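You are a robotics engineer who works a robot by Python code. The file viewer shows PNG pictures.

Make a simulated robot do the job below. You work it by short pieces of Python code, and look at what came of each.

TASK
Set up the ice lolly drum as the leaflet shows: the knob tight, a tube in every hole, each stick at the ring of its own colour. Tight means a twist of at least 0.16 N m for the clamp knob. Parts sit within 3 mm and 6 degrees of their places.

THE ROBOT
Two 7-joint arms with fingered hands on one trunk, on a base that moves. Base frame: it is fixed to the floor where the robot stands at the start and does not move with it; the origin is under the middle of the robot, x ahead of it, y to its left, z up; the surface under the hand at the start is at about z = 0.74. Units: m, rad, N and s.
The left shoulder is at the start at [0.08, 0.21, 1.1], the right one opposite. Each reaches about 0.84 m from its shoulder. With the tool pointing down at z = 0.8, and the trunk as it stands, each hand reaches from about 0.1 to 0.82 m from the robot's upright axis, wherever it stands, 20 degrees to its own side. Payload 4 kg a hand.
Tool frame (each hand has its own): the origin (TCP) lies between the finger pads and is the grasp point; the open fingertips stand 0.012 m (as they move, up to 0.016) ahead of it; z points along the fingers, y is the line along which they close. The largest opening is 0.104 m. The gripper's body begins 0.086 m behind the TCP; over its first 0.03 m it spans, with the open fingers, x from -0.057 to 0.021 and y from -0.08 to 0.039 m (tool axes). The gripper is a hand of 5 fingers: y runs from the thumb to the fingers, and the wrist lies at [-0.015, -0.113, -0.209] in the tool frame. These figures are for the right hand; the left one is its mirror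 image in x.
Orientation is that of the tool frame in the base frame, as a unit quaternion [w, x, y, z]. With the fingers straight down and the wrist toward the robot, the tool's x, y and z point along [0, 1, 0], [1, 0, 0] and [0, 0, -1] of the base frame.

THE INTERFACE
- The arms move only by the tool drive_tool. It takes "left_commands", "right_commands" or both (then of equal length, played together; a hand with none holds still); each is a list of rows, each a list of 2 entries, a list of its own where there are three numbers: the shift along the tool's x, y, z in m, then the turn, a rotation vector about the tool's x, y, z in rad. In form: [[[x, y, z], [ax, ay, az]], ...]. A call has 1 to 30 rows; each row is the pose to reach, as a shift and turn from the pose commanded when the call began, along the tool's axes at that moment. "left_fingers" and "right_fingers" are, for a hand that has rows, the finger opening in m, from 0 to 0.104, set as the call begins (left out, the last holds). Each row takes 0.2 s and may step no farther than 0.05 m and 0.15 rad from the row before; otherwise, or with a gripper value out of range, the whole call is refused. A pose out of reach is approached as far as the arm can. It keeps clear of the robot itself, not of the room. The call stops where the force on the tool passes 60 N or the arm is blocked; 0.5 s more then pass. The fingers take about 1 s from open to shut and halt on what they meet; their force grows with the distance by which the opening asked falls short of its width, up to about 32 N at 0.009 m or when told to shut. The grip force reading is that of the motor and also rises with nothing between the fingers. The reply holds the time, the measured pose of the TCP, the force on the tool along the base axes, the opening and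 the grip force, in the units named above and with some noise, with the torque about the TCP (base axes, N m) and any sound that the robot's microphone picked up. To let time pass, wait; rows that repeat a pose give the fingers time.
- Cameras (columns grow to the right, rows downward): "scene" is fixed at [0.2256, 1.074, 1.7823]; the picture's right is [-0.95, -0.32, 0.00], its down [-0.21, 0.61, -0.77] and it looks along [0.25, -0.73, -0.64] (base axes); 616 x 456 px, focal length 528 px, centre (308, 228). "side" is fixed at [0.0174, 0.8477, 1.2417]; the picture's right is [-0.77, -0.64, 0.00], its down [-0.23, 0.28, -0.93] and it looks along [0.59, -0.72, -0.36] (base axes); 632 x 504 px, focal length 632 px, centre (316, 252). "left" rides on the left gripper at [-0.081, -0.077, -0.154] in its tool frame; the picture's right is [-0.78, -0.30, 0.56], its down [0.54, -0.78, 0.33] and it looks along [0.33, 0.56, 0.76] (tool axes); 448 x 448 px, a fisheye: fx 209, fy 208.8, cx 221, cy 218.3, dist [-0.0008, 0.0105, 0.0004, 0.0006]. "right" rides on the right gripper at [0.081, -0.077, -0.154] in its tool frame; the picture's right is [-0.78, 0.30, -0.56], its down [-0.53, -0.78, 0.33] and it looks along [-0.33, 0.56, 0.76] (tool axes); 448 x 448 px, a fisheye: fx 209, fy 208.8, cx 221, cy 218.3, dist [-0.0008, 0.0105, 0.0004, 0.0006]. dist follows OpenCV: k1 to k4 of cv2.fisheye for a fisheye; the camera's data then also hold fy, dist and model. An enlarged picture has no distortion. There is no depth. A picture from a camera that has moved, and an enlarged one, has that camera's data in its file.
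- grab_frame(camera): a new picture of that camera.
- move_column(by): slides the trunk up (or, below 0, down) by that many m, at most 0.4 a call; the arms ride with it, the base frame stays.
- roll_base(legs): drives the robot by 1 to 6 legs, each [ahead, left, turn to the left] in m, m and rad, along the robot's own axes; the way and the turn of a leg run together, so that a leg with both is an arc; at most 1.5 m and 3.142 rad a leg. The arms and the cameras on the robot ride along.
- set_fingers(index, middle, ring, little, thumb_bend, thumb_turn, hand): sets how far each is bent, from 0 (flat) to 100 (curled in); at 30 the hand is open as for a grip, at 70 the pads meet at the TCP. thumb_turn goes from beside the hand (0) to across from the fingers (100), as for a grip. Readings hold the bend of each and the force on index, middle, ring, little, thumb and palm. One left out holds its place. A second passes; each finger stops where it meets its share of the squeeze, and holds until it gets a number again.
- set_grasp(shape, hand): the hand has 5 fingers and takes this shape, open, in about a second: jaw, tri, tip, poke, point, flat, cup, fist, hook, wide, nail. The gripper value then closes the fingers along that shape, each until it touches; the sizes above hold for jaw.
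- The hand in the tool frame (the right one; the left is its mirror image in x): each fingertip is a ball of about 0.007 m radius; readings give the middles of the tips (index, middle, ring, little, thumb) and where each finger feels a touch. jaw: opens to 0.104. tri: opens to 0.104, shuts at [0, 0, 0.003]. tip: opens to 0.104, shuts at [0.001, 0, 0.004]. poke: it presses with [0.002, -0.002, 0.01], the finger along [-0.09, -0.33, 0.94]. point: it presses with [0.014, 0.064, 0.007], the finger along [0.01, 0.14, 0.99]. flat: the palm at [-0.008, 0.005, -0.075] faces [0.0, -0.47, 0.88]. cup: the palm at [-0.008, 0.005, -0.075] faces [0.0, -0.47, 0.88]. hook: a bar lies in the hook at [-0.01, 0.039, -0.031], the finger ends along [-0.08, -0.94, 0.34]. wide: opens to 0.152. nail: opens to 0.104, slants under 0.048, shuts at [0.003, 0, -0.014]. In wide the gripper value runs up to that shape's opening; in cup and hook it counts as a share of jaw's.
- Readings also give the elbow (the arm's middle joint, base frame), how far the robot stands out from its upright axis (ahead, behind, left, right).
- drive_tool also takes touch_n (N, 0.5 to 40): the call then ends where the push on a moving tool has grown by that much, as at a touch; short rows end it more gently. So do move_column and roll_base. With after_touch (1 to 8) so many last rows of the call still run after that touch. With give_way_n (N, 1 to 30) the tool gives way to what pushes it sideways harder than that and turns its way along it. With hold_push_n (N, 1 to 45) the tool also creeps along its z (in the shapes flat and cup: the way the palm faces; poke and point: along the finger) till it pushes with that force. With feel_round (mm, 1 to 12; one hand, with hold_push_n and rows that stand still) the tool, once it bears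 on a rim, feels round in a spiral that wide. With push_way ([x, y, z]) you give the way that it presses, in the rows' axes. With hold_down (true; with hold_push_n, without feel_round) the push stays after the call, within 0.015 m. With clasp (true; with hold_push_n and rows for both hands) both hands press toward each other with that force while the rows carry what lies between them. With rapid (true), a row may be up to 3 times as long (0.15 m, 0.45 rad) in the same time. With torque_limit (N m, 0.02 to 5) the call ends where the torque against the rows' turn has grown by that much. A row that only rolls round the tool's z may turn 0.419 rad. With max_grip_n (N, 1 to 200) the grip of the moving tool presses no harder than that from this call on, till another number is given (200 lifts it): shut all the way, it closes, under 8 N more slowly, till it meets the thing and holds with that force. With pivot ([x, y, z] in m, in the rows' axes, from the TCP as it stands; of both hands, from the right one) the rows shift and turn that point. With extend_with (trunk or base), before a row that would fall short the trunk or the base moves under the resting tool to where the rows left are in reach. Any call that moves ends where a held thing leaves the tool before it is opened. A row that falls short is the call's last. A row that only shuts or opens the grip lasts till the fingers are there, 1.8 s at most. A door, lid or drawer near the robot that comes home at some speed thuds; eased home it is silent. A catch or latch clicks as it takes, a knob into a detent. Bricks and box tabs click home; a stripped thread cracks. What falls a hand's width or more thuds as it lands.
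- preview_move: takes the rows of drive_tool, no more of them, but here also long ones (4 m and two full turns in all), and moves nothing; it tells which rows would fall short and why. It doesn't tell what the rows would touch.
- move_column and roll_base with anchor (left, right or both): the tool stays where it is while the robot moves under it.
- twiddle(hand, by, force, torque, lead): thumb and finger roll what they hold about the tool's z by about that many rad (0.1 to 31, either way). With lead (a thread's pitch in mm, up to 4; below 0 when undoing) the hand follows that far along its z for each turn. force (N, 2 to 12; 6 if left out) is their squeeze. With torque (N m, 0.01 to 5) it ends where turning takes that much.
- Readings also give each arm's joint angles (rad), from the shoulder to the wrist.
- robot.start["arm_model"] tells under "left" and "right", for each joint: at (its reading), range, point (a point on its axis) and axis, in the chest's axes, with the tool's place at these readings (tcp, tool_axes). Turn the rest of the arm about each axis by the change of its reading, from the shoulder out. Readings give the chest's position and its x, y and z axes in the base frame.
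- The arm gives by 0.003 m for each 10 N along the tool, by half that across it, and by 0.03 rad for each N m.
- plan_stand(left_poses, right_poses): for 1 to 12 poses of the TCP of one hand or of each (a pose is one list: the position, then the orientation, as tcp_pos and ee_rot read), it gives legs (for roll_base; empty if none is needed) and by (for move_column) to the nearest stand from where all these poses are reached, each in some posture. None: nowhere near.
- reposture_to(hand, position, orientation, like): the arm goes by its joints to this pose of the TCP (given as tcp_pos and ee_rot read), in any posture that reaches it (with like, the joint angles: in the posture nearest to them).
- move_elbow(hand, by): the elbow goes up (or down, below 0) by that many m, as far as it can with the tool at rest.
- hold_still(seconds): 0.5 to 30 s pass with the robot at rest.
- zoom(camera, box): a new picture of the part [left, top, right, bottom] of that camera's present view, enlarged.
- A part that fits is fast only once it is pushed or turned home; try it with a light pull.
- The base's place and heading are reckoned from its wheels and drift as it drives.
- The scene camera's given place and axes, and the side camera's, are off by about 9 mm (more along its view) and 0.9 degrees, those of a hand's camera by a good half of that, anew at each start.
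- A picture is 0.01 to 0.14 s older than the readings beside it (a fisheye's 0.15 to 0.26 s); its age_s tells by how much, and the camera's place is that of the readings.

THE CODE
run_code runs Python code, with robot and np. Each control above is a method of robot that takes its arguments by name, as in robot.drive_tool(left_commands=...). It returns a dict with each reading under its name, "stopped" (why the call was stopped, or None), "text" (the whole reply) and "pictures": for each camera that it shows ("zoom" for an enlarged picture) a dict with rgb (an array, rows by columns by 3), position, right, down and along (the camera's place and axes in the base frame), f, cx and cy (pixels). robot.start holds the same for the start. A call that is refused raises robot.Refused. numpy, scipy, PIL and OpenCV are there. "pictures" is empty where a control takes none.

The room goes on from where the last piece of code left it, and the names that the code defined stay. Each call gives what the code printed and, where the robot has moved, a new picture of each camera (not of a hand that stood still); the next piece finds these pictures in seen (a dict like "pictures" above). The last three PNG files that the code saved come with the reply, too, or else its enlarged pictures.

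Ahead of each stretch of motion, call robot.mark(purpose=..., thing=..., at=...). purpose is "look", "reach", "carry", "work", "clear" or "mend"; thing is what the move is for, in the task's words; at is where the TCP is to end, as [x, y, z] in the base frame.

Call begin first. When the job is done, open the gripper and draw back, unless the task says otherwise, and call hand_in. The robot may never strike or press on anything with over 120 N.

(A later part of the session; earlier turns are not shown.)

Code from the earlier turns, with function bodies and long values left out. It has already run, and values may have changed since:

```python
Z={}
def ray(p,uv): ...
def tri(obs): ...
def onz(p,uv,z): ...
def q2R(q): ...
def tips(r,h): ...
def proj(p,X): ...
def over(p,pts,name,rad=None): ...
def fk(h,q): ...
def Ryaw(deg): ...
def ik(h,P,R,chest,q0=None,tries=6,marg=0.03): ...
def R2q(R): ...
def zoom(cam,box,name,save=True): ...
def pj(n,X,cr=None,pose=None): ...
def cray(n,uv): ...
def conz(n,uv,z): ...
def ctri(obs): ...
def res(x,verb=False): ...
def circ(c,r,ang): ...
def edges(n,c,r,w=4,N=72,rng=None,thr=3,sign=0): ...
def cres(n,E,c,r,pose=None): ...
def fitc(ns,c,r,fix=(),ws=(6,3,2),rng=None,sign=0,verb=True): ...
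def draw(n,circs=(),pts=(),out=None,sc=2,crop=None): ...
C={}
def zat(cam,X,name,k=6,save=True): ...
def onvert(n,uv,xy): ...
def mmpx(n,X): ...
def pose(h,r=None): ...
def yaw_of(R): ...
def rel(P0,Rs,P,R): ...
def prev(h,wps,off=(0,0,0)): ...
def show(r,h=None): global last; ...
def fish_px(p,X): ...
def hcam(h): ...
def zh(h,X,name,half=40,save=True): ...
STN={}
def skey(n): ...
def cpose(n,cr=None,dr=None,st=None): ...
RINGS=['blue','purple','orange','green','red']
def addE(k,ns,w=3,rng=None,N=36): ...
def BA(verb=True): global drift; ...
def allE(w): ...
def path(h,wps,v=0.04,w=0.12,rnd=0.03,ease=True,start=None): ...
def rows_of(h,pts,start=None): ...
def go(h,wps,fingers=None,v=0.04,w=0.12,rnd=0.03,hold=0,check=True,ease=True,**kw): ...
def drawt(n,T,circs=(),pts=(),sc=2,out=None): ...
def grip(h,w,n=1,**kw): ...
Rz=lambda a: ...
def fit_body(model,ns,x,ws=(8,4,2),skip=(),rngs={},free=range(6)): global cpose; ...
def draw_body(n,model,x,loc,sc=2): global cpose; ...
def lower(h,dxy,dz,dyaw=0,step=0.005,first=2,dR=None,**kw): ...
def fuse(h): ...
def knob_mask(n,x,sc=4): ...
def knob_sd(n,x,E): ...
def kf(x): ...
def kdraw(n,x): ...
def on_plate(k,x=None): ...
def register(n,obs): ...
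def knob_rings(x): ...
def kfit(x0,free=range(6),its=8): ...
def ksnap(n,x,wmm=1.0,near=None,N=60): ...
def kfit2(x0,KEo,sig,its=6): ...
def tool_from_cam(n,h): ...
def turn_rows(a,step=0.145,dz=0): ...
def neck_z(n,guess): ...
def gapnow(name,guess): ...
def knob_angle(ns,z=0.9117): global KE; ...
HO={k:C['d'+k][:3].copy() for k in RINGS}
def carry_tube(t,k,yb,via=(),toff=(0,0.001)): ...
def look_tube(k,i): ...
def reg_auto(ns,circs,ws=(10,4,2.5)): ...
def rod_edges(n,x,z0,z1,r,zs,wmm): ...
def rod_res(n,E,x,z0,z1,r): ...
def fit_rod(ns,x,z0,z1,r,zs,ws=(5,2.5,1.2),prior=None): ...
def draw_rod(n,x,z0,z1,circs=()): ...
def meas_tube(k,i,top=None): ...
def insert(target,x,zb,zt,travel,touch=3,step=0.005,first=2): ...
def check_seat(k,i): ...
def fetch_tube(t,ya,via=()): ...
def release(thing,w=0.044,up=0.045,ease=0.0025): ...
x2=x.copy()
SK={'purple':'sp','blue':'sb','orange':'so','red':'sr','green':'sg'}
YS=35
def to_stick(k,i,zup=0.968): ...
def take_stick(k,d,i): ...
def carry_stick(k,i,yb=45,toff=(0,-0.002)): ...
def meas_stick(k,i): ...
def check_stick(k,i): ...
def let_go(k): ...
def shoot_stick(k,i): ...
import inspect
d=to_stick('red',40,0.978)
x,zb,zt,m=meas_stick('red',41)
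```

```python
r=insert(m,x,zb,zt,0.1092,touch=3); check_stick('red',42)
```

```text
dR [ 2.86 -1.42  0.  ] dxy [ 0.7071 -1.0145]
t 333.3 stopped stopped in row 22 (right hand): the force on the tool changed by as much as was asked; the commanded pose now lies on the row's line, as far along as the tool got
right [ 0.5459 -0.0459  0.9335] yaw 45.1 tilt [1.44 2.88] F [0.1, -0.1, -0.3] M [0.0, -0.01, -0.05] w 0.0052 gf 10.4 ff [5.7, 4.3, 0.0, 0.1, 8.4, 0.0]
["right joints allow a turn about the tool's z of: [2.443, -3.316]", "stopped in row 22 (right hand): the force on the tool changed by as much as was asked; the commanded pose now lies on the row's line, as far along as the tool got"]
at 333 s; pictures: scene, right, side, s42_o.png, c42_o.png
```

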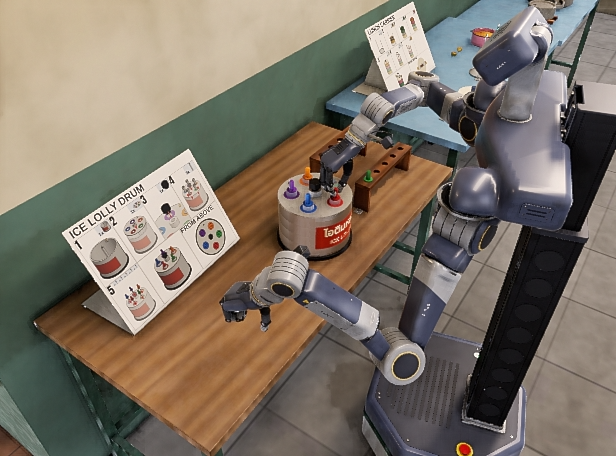

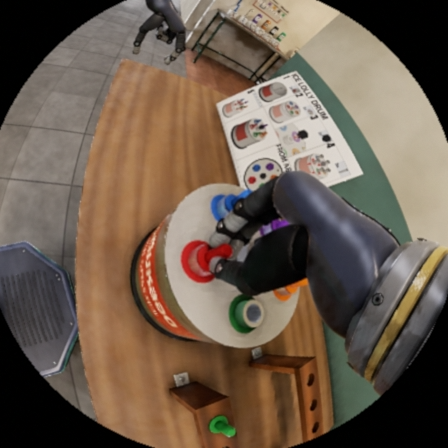

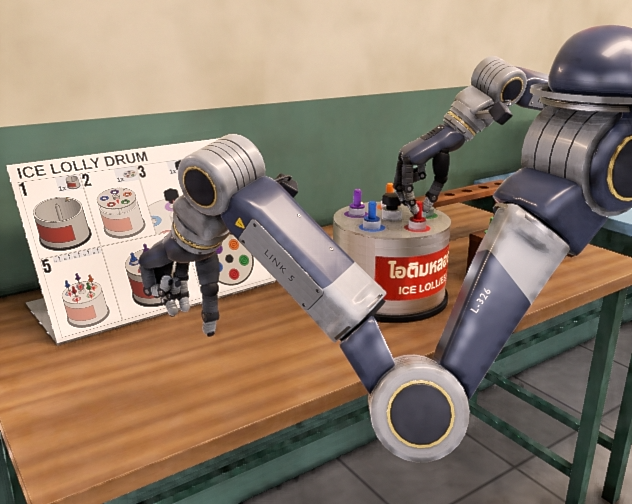

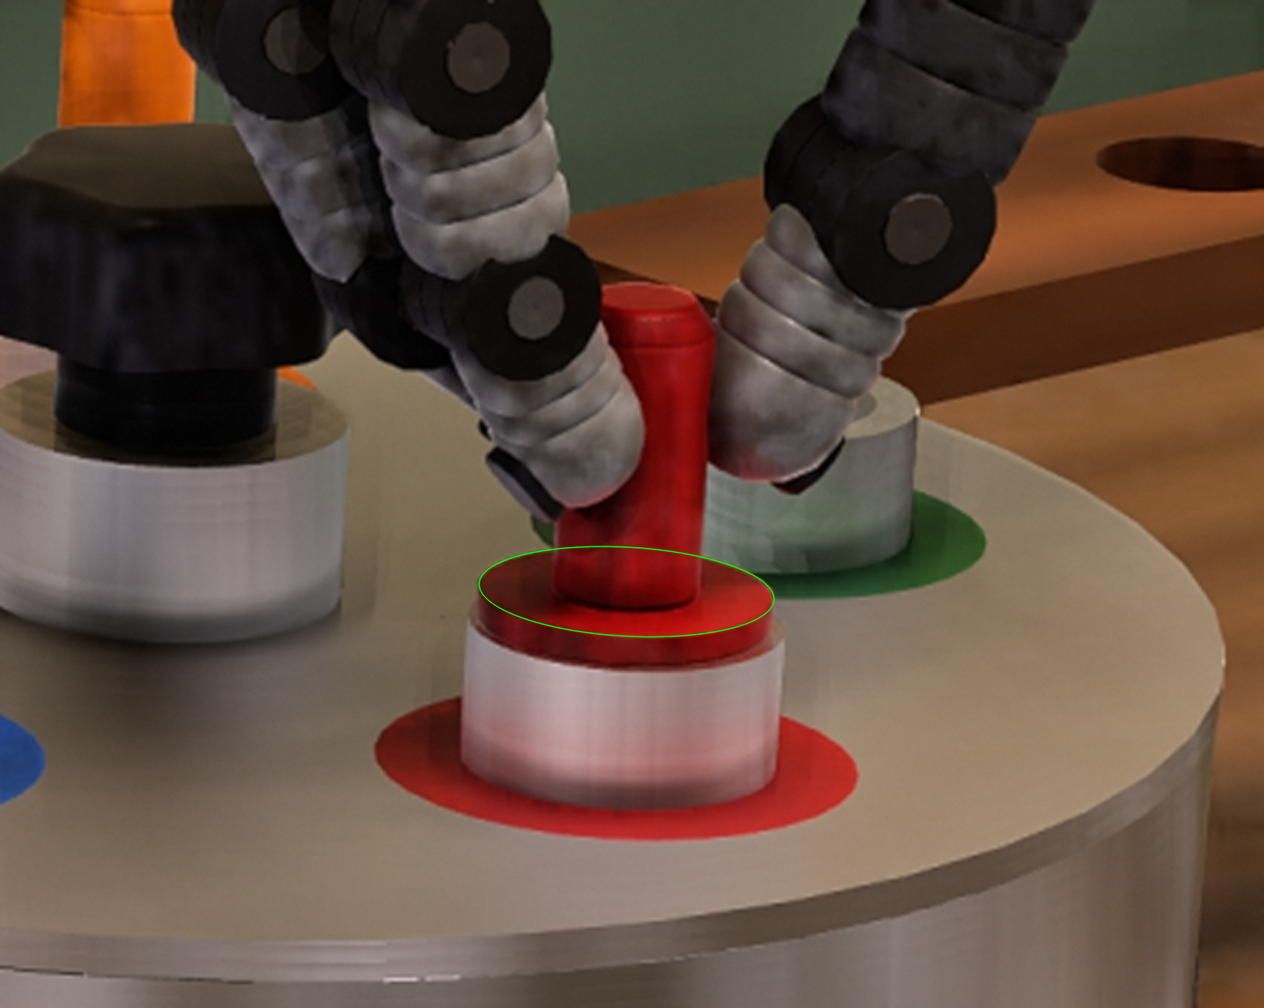

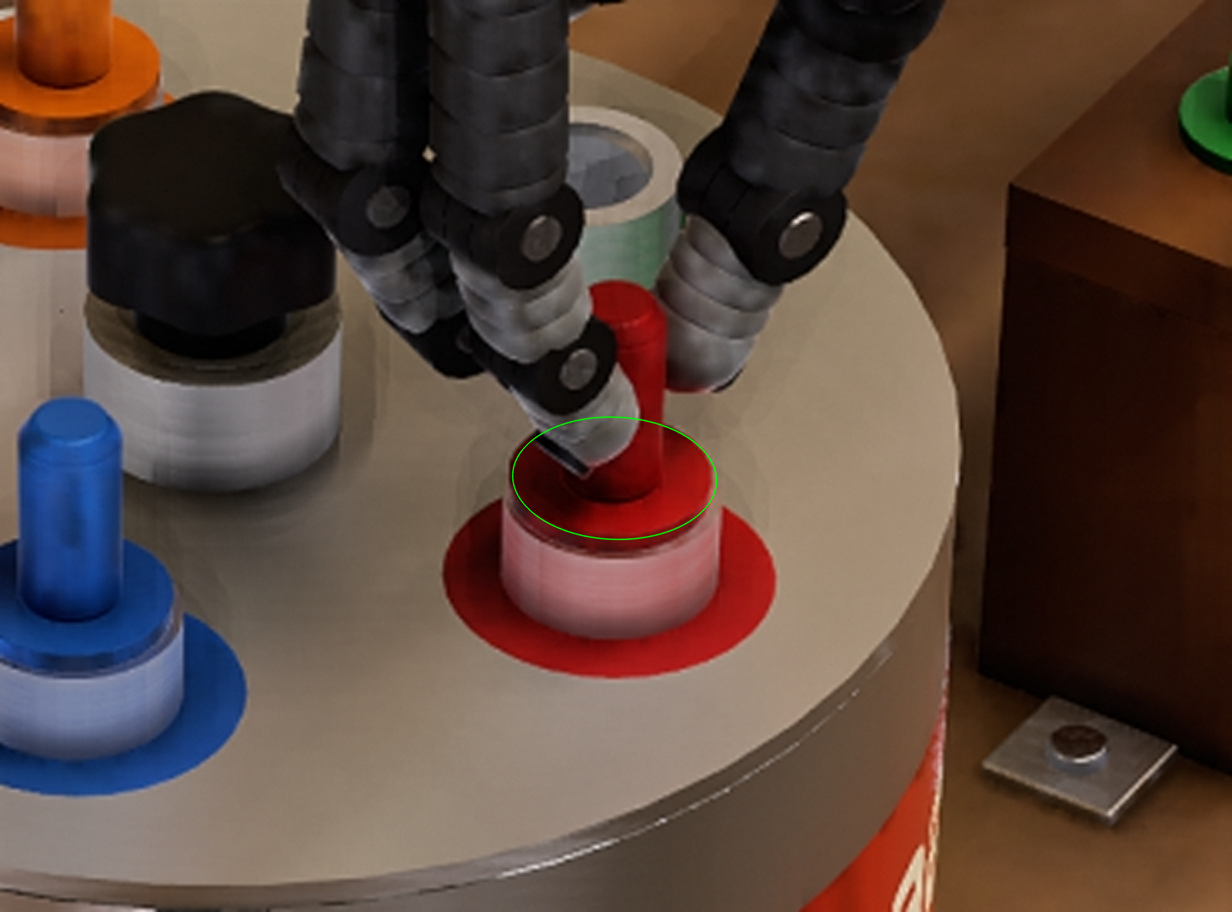

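```python
let_go('red'); d=to_stick('green',43,0.978); assert np.abs(d).max()<0.005
r=take_stick('green',d+0.001*Ryaw(YS)[:2,1],43)
```

```text
t 335.0 stopped None
right [ 0.5461 -0.0478  0.933 ] yaw 45.1 tilt [1.44 2.88] F [-0.3, -0.4, -0.4] M [0.0, -0.02, 0.0] w 0.0355 gf 0.1 ff [0.0, 0.0, 0.1, 0.0, 0.0, 0.1]
["right joints allow a turn about the tool's z of: [2.443, -3.316]"]
[[0.0086, 0.0247, 0.0043], [-0.0095, 0.0254, 0.0037]] [0.0004, -0.0252, 0.0029]
t 337.5 stopped None
right [ 0.5008 -0.2624  0.8883] yaw 35.0 tilt [0.21 0.15] F [0.1, 0.0, 0.1] M [-0.04, -0.02, -0.05] w 0.0355 gf 0.1 ff [0.1, 0.1, 0.0, 0.0, 0.1, 0.0]
["right joints allow a turn about the tool's z of: [2.443, -3.316]"]
[0.171, -0.4863, 1.0003] [1.614, 1.199, -1.422, 2.155, 1.414, -1.244, -0.136]
tcp [ 0.5008 -0.2624  0.8883] by camera [ 0.4996 -0.262   0.889 ]
[ 0.5028 -0.2609  0.8393] D 27.8 {'r43': (72, 0.22)}
by camera [3.1637 1.0852] by map [ 2.1626 -0.5584]
t 338.8 stopped None
right [ 0.5039 -0.2627  0.8596] yaw 35.0 tilt [0.11 0.2 ] F [0.1, -0.4, -0.6] M [-0.01, -0.01, 0.01] w 0.0355 gf 0.0 ff [0.1, 0.0, 0.0, 0.1, 0.0, 0.0]
["right joints allow a turn about the tool's z of: [1.396, -3.316]"]
t 340.7 stopped None
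right [ 0.5037 -0.2626  0.8599] yaw 35.0 tilt [0.11 0.2 ] F [-0.6, 0.5, 0.5] M [0.02, 0.0, 0.0] w 0.0053 gf 7.1 ff [4.5, 2.5, 0.0, 0.0, 6.1, 0.0]
["right joints allow a turn about the tool's z of: [1.396, -3.316]"]
[[0.0095, 0.0087, 0.0041], [-0.0088, 0.0062, 0.003]] [0.0009, -0.0112, 0.0033]
[[0.0059, 0.0051, 0.0037], [-0.0045, 0.0033, 0.003], None, None, [0.0014, -0.0066, 0.0031]]
at 341 s; pictures: scene, right, side, r43_o.png, cg43_o.png, rg43_o.png
```

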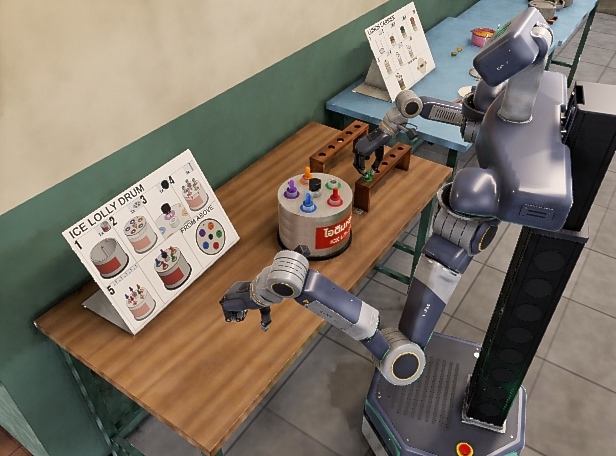

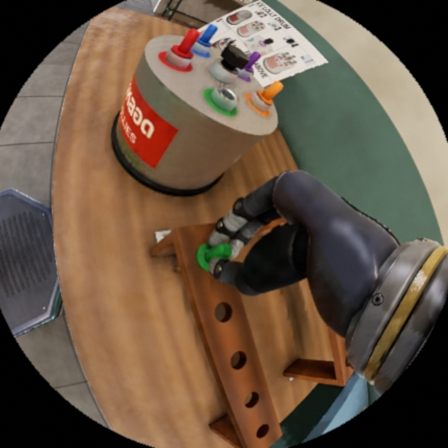

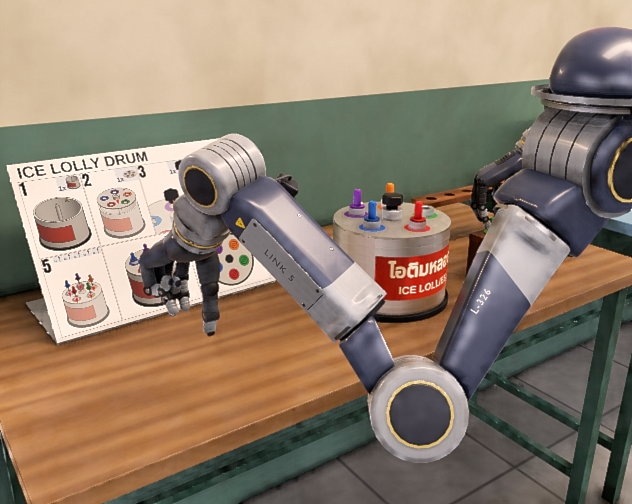

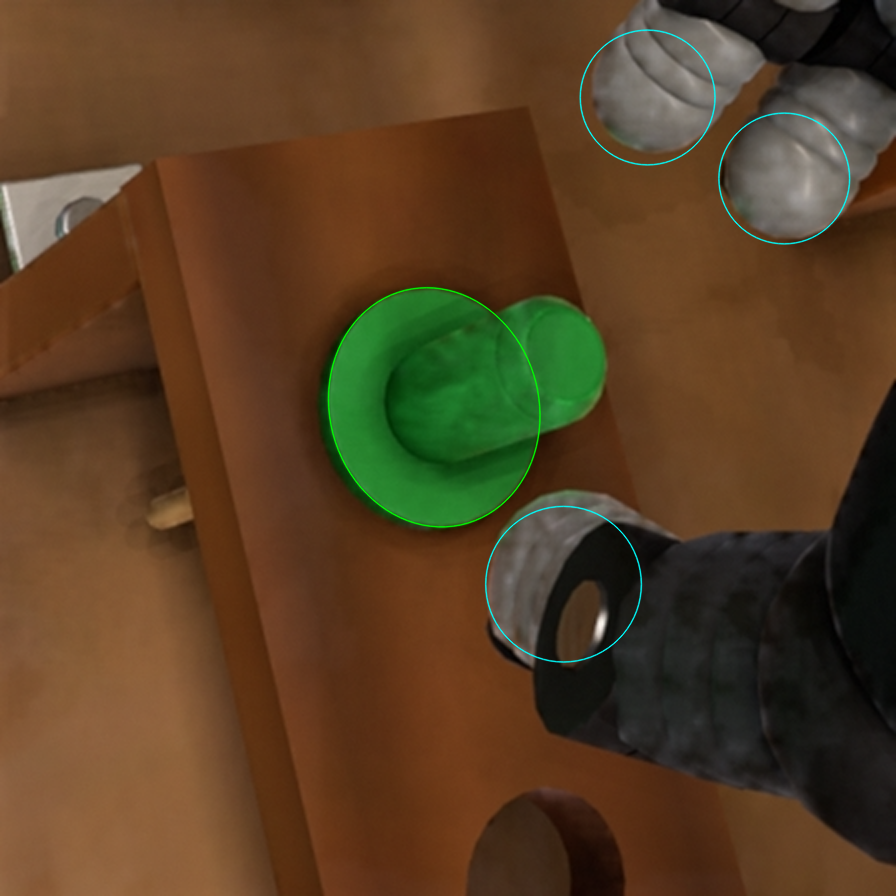

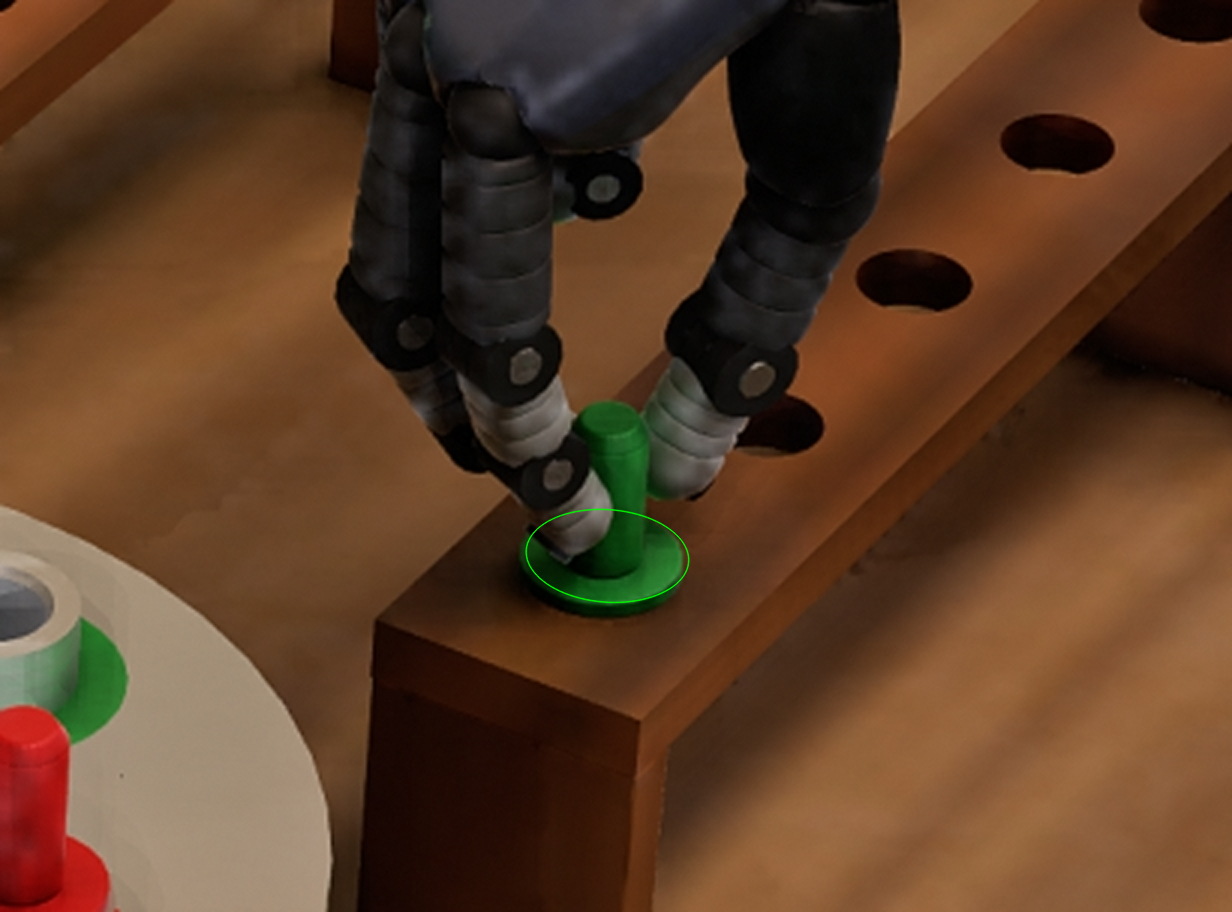

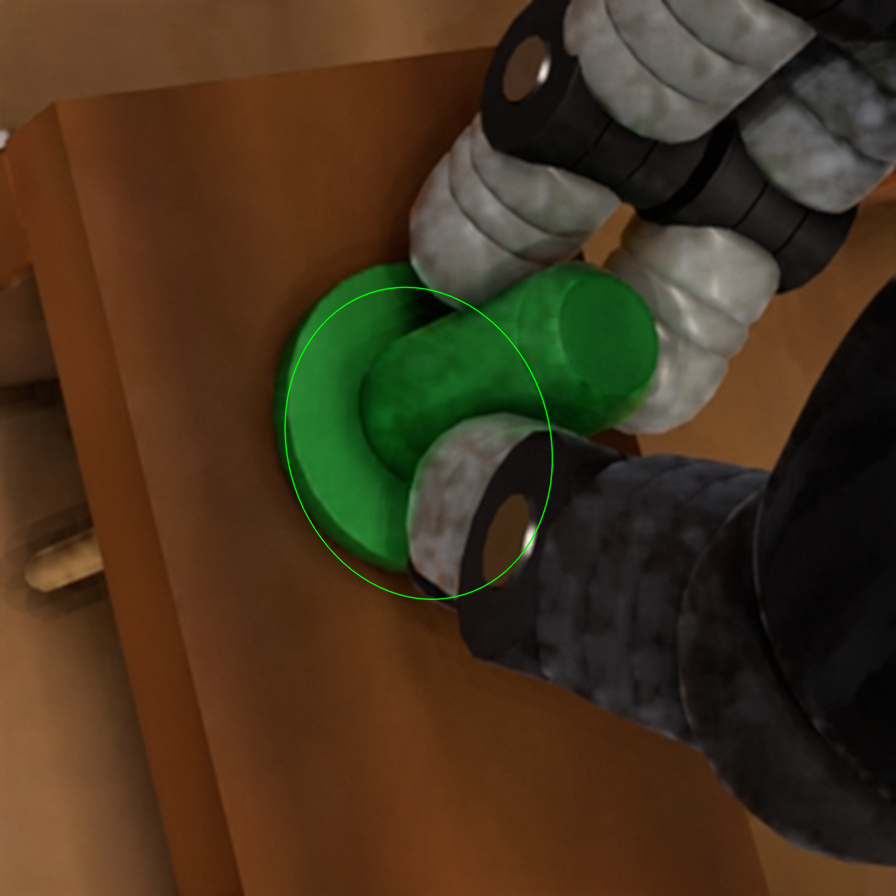

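```python
r=carry_stick('green',44,yb=25,toff=(0.001,-0.001)); x,zb,zt,m=meas_stick('green',44)
```

```text
t 343.9 stopped None
right [ 0.5743 -0.1173  1.0356] yaw 24.7 tilt [-0.28 -0.23] F [-0.1, 0.1, 0.0] M [0.0, -0.02, -0.02] w 0.0045 gf 10.0 ff [6.9, 3.5, 0.0, 0.0, 8.8, 0.1]
["right joints allow a turn about the tool's z of: [0.349, -2.269]"]
[0.3882, -0.444, 1.135] [[0.0053, 0.0056, 0.004], [-0.0044, 0.0028, 0.0038], None, None, [0.0013, -0.0071, 0.0035]]
station [ 5.4 -2.5 -7.6  0.1 -4.6 -0.5] med 0.27 283
[ 0.5715 -0.1197  0.9083] D 30.0 {'s44': (51, 0.2), 'c44': (68, 0.47), 'r44': (67, 0.19)}
rod bottom [ 0.5707 -0.1222] top [ 0.5727 -0.1182] r 0.0024 {'s44': (44, 0.66), 'c44': (43, 0.63), 'r44': (42, 0.86)}
[ 0.5727 -0.1182  1.0148] D 27.8 {'s44': (72, 0.18)}
tip off [-0.8655 -2.5359] plug off [1.1385 1.451 ] tilt [1.3506 2.6855]
at 344 s; pictures: scene, right, side, s44_o.png, c44_o.png, r44_o.png
```

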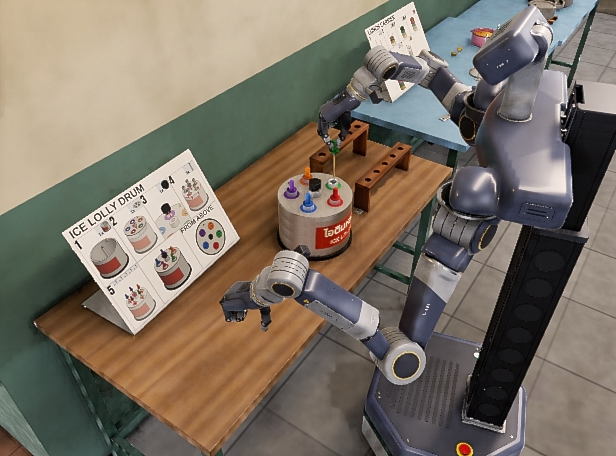

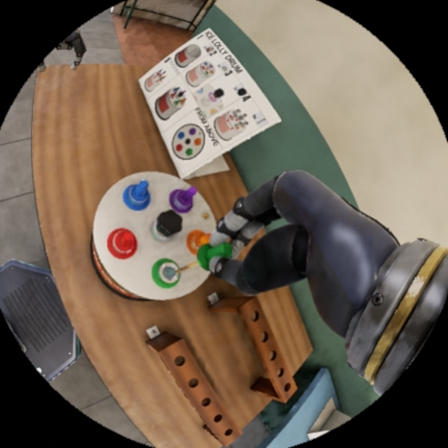

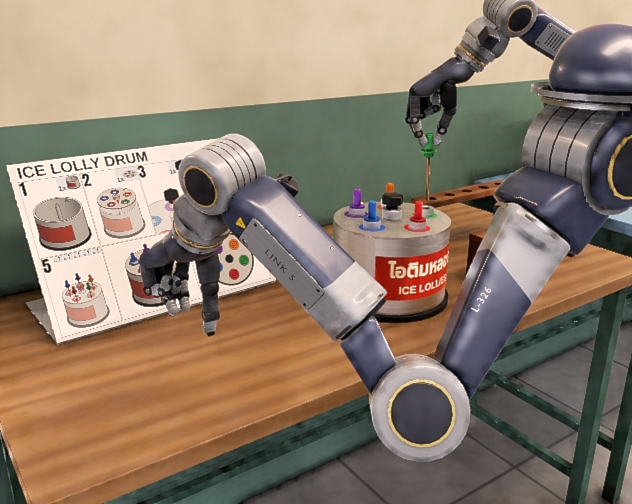

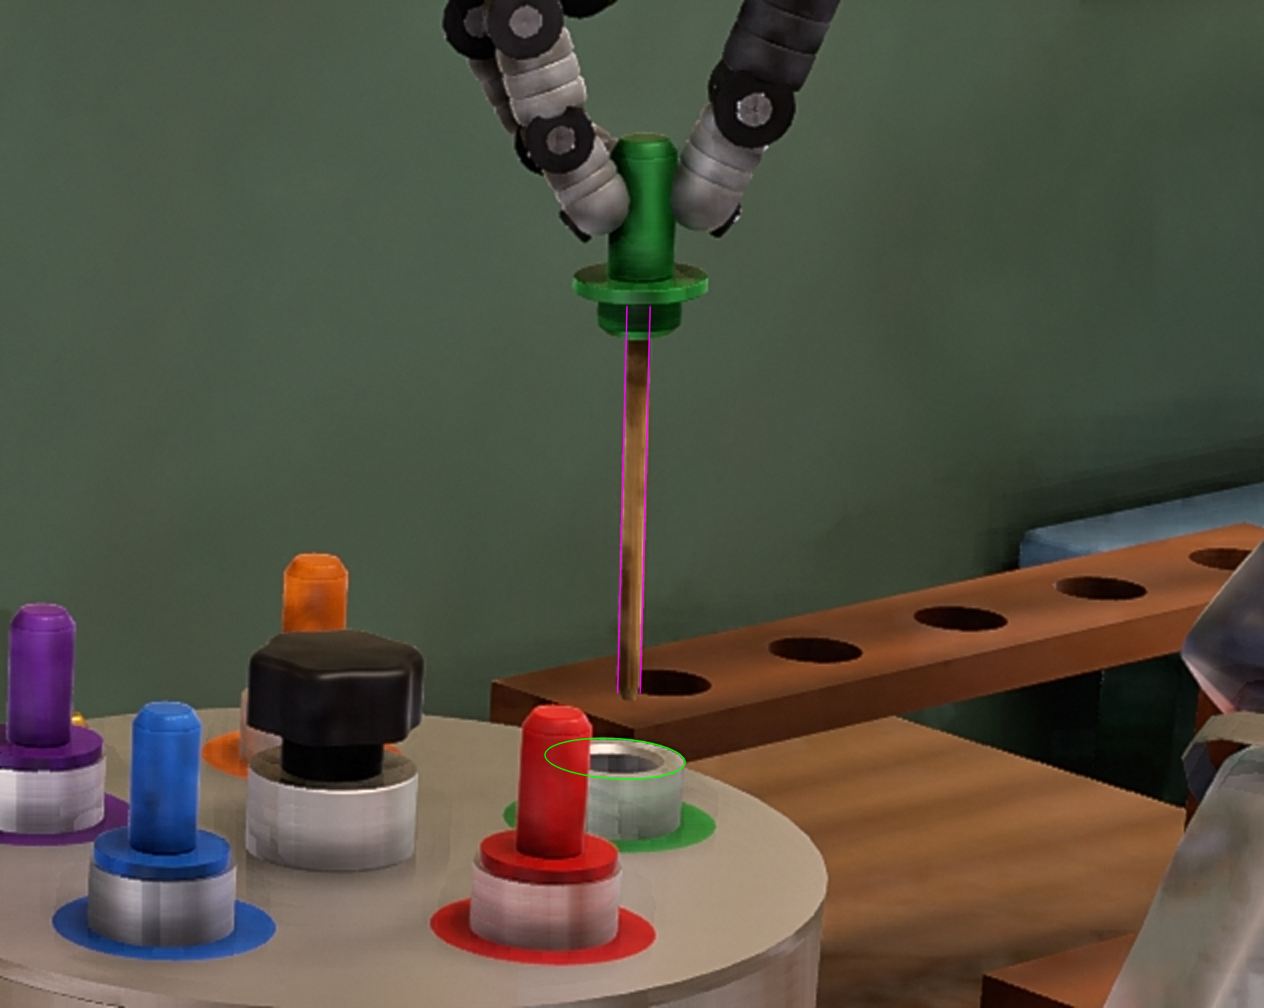

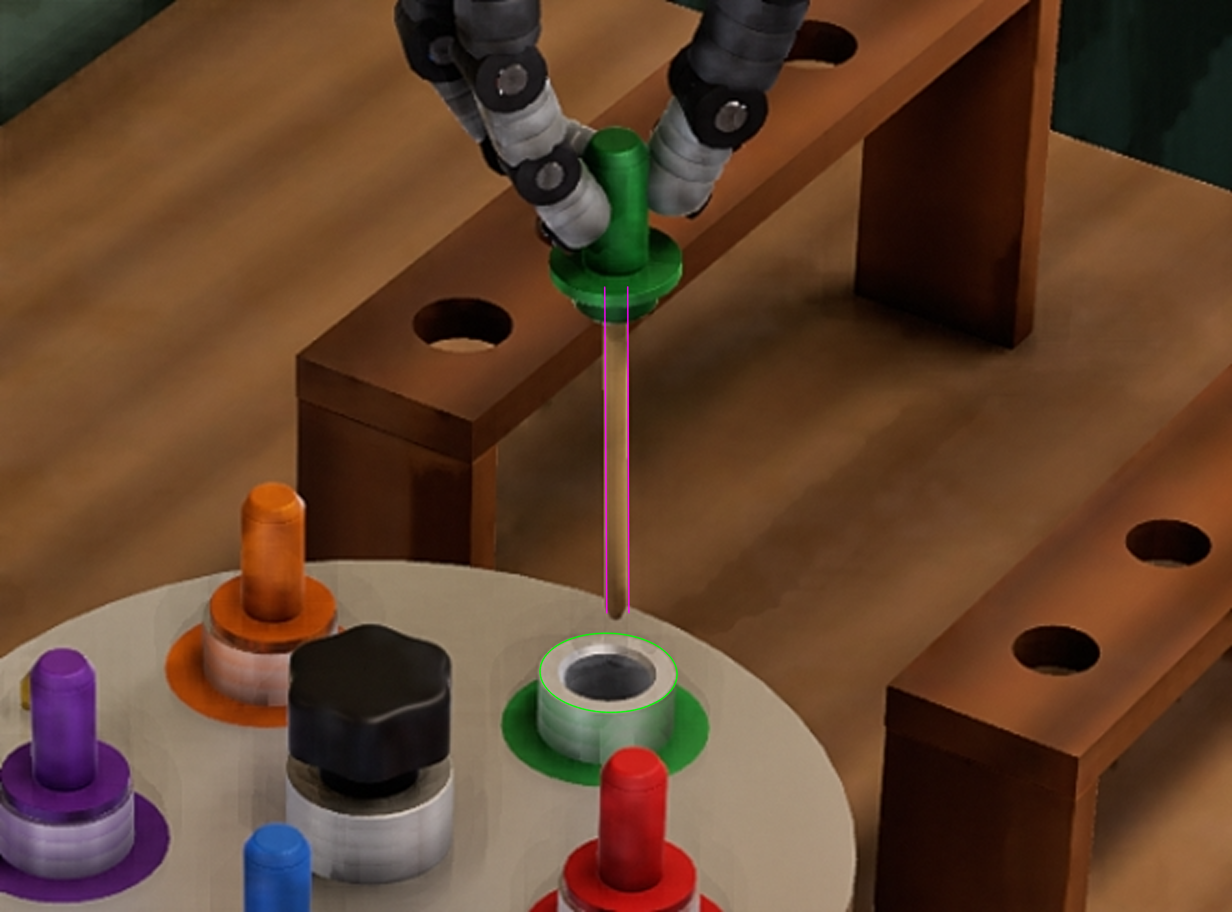

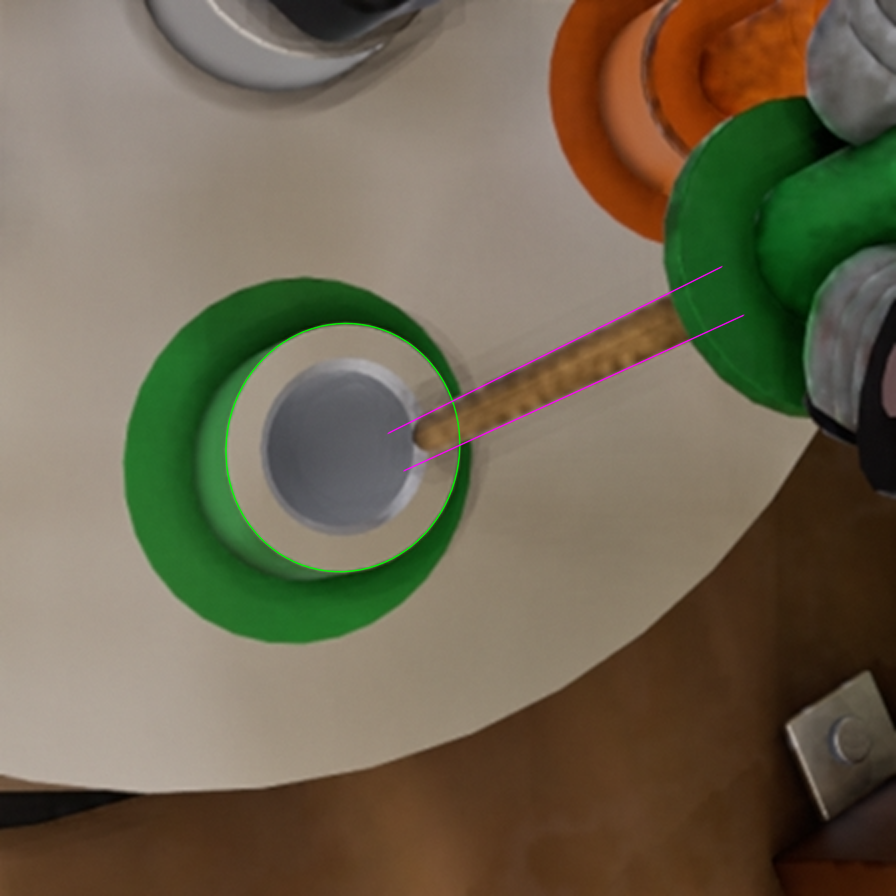

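```python
i=45;k='green';h=HO[k]
zat('side',[h[0],h[1],0.965],'s%d'%i,4.2,False);zat('scene',[h[0],h[1],0.965],'c%d'%i,6.5,False);zh('right',[h[0],h[1],0.95],'r%d'%i,36,False)
zh('right',[0.608,-0.064,0.894],'rr%d'%i,68,False);reg_auto(['r%d'%i,'rr%d'%i],[C['d'+q] for q in RINGS])
print(pose('right')[0]); print(Z['r44']['position'],Z['rr44']['position'],Z['r45']['position'],Z['rr45']['position'])
x,zb,zt,m=meas_stick('green',45)
```

```text
station [ 5.5 -2.5 -7.5  0.1 -4.8 -0.4] med 0.27 280
[ 0.5743 -0.1173  1.0356]
[ 0.4707 -0.0775  1.1873] [ 0.4707 -0.0775  1.1873] [ 0.4707 -0.0775  1.1873] [ 0.4707 -0.0775  1.1873]
[ 0.5715 -0.1197  0.9083] D 30.0 {'s45': (49, 0.21), 'c45': (68, 0.49), 'r45': (67, 0.17)}
rod bottom [ 0.5707 -0.1222] top [ 0.5727 -0.1183] r 0.0024 {'s45': (44, 0.59), 'c45': (43, 0.65), 'r45': (42, 0.83)}
[ 0.5727 -0.1183  1.0147] D 27.8 {'s45': (72, 0.2)}
tip off [-0.8485 -2.5244] plug off [1.2059 1.3981] tilt [1.3845 2.6421]
at 344 s; pictures: s45_o.png, c45_o.png, r45_o.png
```

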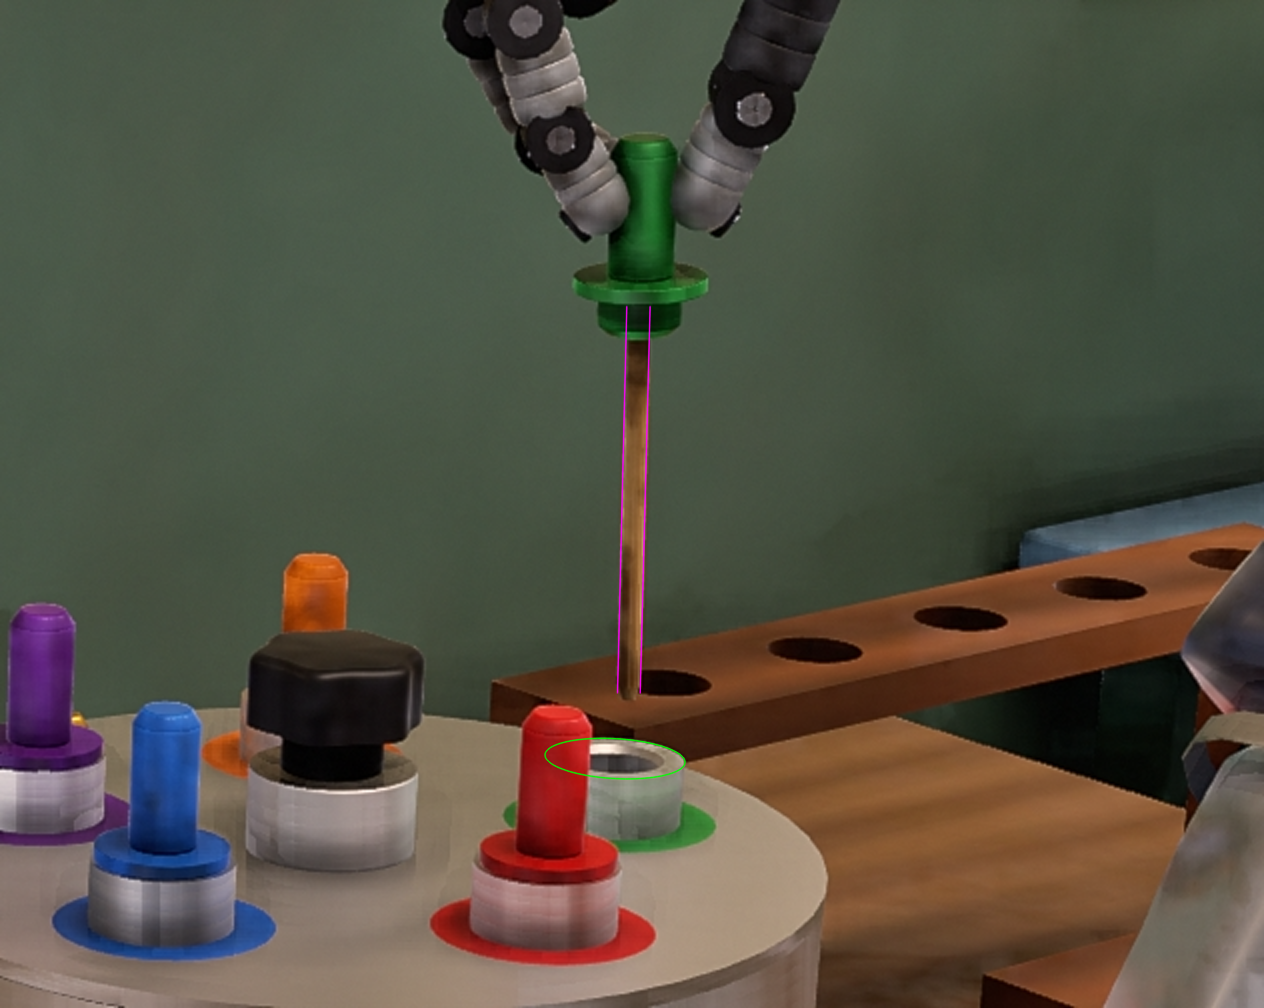

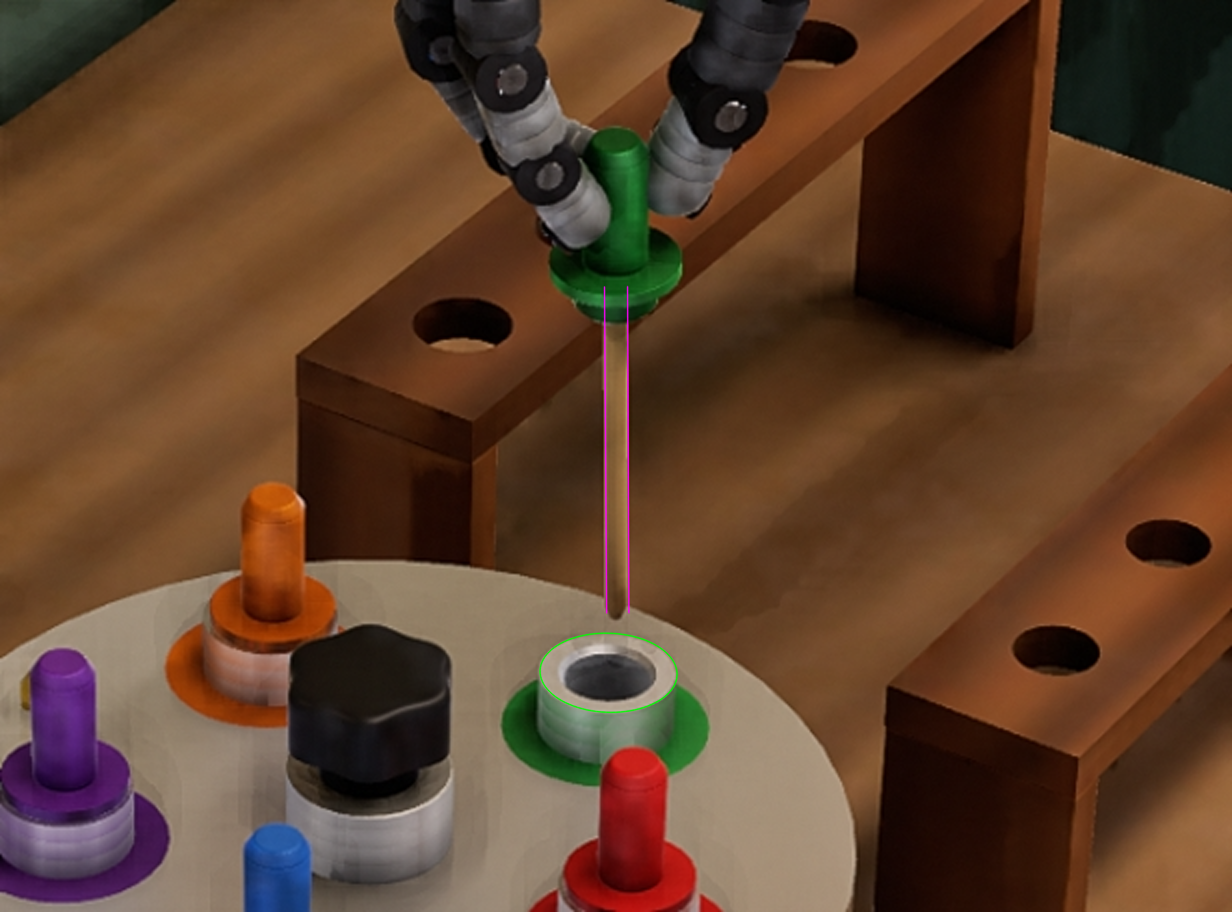

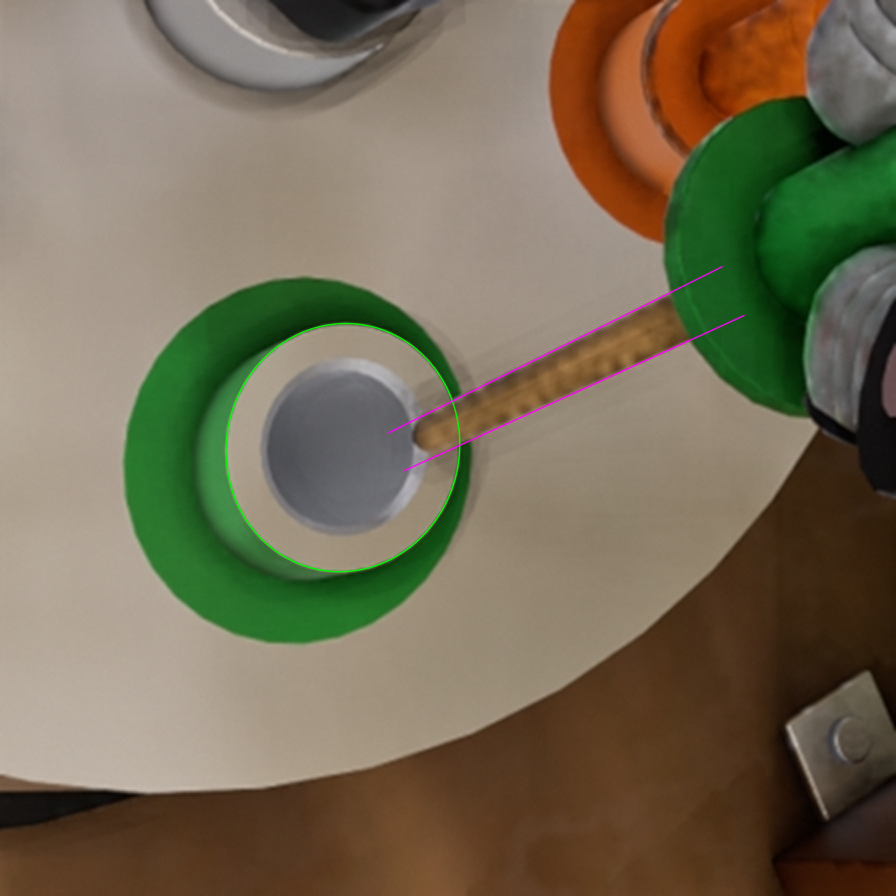

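```python
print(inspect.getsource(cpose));print(Z['r45'].get('age_s'),Z['s45'].get('age_s'),Z['c45'].get('age_s'))
ns=['s45','c45','r45'];zs={ns[0]:np.linspace(zb+.006,zt-.010,22),ns[1]:np.linspace(zb+.006,zt-.016,22),ns[2]:np.linspace(zb+.006,zb+.05,22)}
key=skey('r45');keep=STN[key].copy()
x2=fit_rod(ns[:2],x,zb,zt,0.0025,{n:zs[n] for n in ns[:2]},ws=(1.8,1.0));print('fixed only',(x2-np.r_[m[:2],m[:2]])*1000)
STN[key]=np.zeros(6)
x3=fit_rod(ns,x,zb,zt,0.0025,zs,ws=(2.2,1.8,1.0));print('hand unregistered',(x3-np.r_[m[:2],m[:2]])*1000)
draw_rod('r45',x3,zb,zt,[m,np.r_[x3[2:4],1.0148,0.0139]])
print('before',(x-np.r_[m[:2],m[:2]])*1000)
```

```text
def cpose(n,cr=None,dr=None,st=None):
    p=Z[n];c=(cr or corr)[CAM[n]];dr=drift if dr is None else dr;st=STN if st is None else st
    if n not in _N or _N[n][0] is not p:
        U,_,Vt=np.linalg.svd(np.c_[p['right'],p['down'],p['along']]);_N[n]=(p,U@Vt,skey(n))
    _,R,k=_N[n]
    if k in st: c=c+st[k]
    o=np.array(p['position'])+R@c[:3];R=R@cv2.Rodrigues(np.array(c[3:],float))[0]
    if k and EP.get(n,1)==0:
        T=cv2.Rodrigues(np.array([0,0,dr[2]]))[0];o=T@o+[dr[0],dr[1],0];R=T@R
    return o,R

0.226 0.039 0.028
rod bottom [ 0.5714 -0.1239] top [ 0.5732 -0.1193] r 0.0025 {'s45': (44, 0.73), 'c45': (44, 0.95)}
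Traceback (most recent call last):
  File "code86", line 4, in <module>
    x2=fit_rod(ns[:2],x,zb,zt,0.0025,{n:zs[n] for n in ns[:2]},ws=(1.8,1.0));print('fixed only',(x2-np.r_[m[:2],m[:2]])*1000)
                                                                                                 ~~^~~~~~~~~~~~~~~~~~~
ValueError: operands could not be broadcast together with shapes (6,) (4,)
at 344 s; pictures: none, as the robot has not moved
```

```python
mm=np.r_[m[:2],m[:2]]
print('fixed only',(x2[:4]-mm)*1000)
STN[key]=np.zeros(6)
x3=fit_rod(ns,x[:4],zb,zt,0.0025,zs,ws=(2.2,1.8,1.0));print('hand unregistered',(x3[:4]-mm)*1000)
draw_rod('r45',x3,zb,zt,[np.r_[x3[2:4],1.0148,0.0139]])
print('before',(x[:4]-mm)*1000)
```

```text
fixed only [-0.186  -4.1575  1.6909  0.4179]
rod bottom [ 0.5703 -0.1214] top [ 0.5724 -0.1176] r 0.0023 {'s45': (44, 0.48), 'c45': (42, 0.52), 'r45': (44, 0.95)}
hand unregistered [-1.2797 -1.6856  0.8175  2.1155]
before [-0.8485 -2.5244  1.2059  1.3981]
at 344 s; pictures: r45_o.png
```

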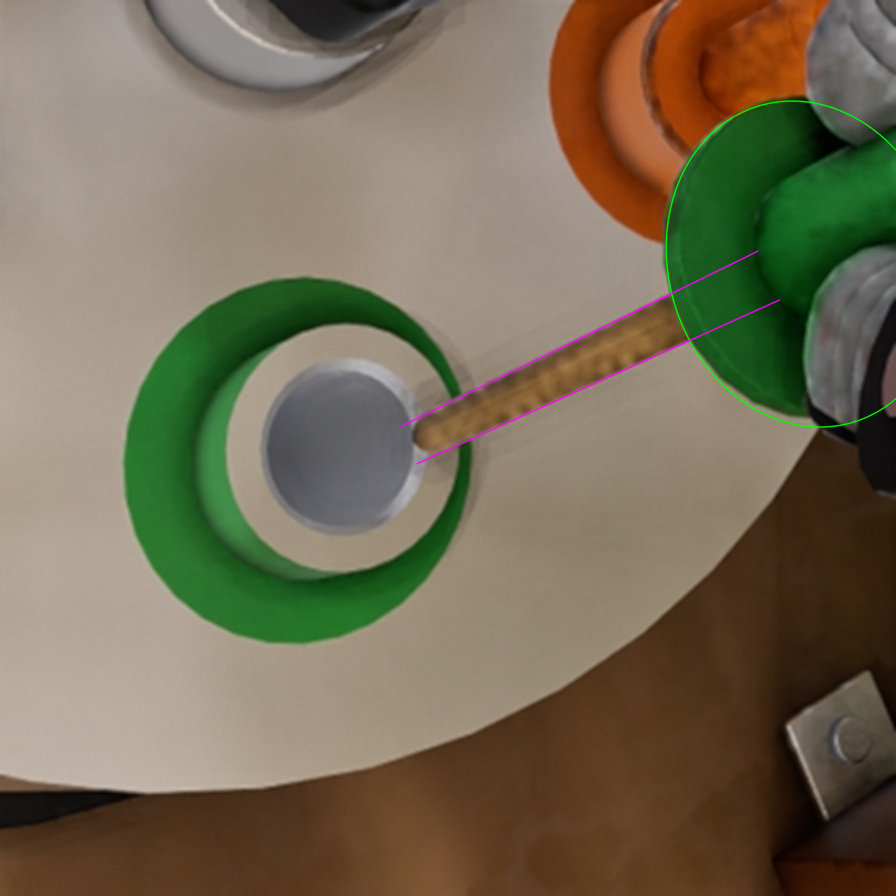

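```python
STN[key]=keep
r=insert(m,x,zb,zt,0.1066,touch=3); check_stick('green',46)
```

```text
dR [ 2.64 -1.38  0.  ] dxy [-1.8824 -2.6898]
t 349.1 stopped stopped in row 22 (right hand): the force on the tool changed by as much as was asked; the commanded pose now lies on the row's line, as far along as the tool got
right [ 0.5732 -0.1196  0.931 ] yaw 24.7 tilt [1.1  2.56] F [0.2, 0.6, 0.8] M [0.01, -0.06, 0.0] w 0.004 gf 9.7 ff [6.8, 2.5, 0.0, 0.1, 8.4, 0.1]
["right joints allow a turn about the tool's z of: [2.269, -3.491]", "stopped in row 22 (right hand): the force on the tool changed by as much as was asked; the commanded pose now lies on the row's line, as far along as the tool got"]
at 349 s; pictures: scene, right, side, s46_o.png, c46_o.png
```

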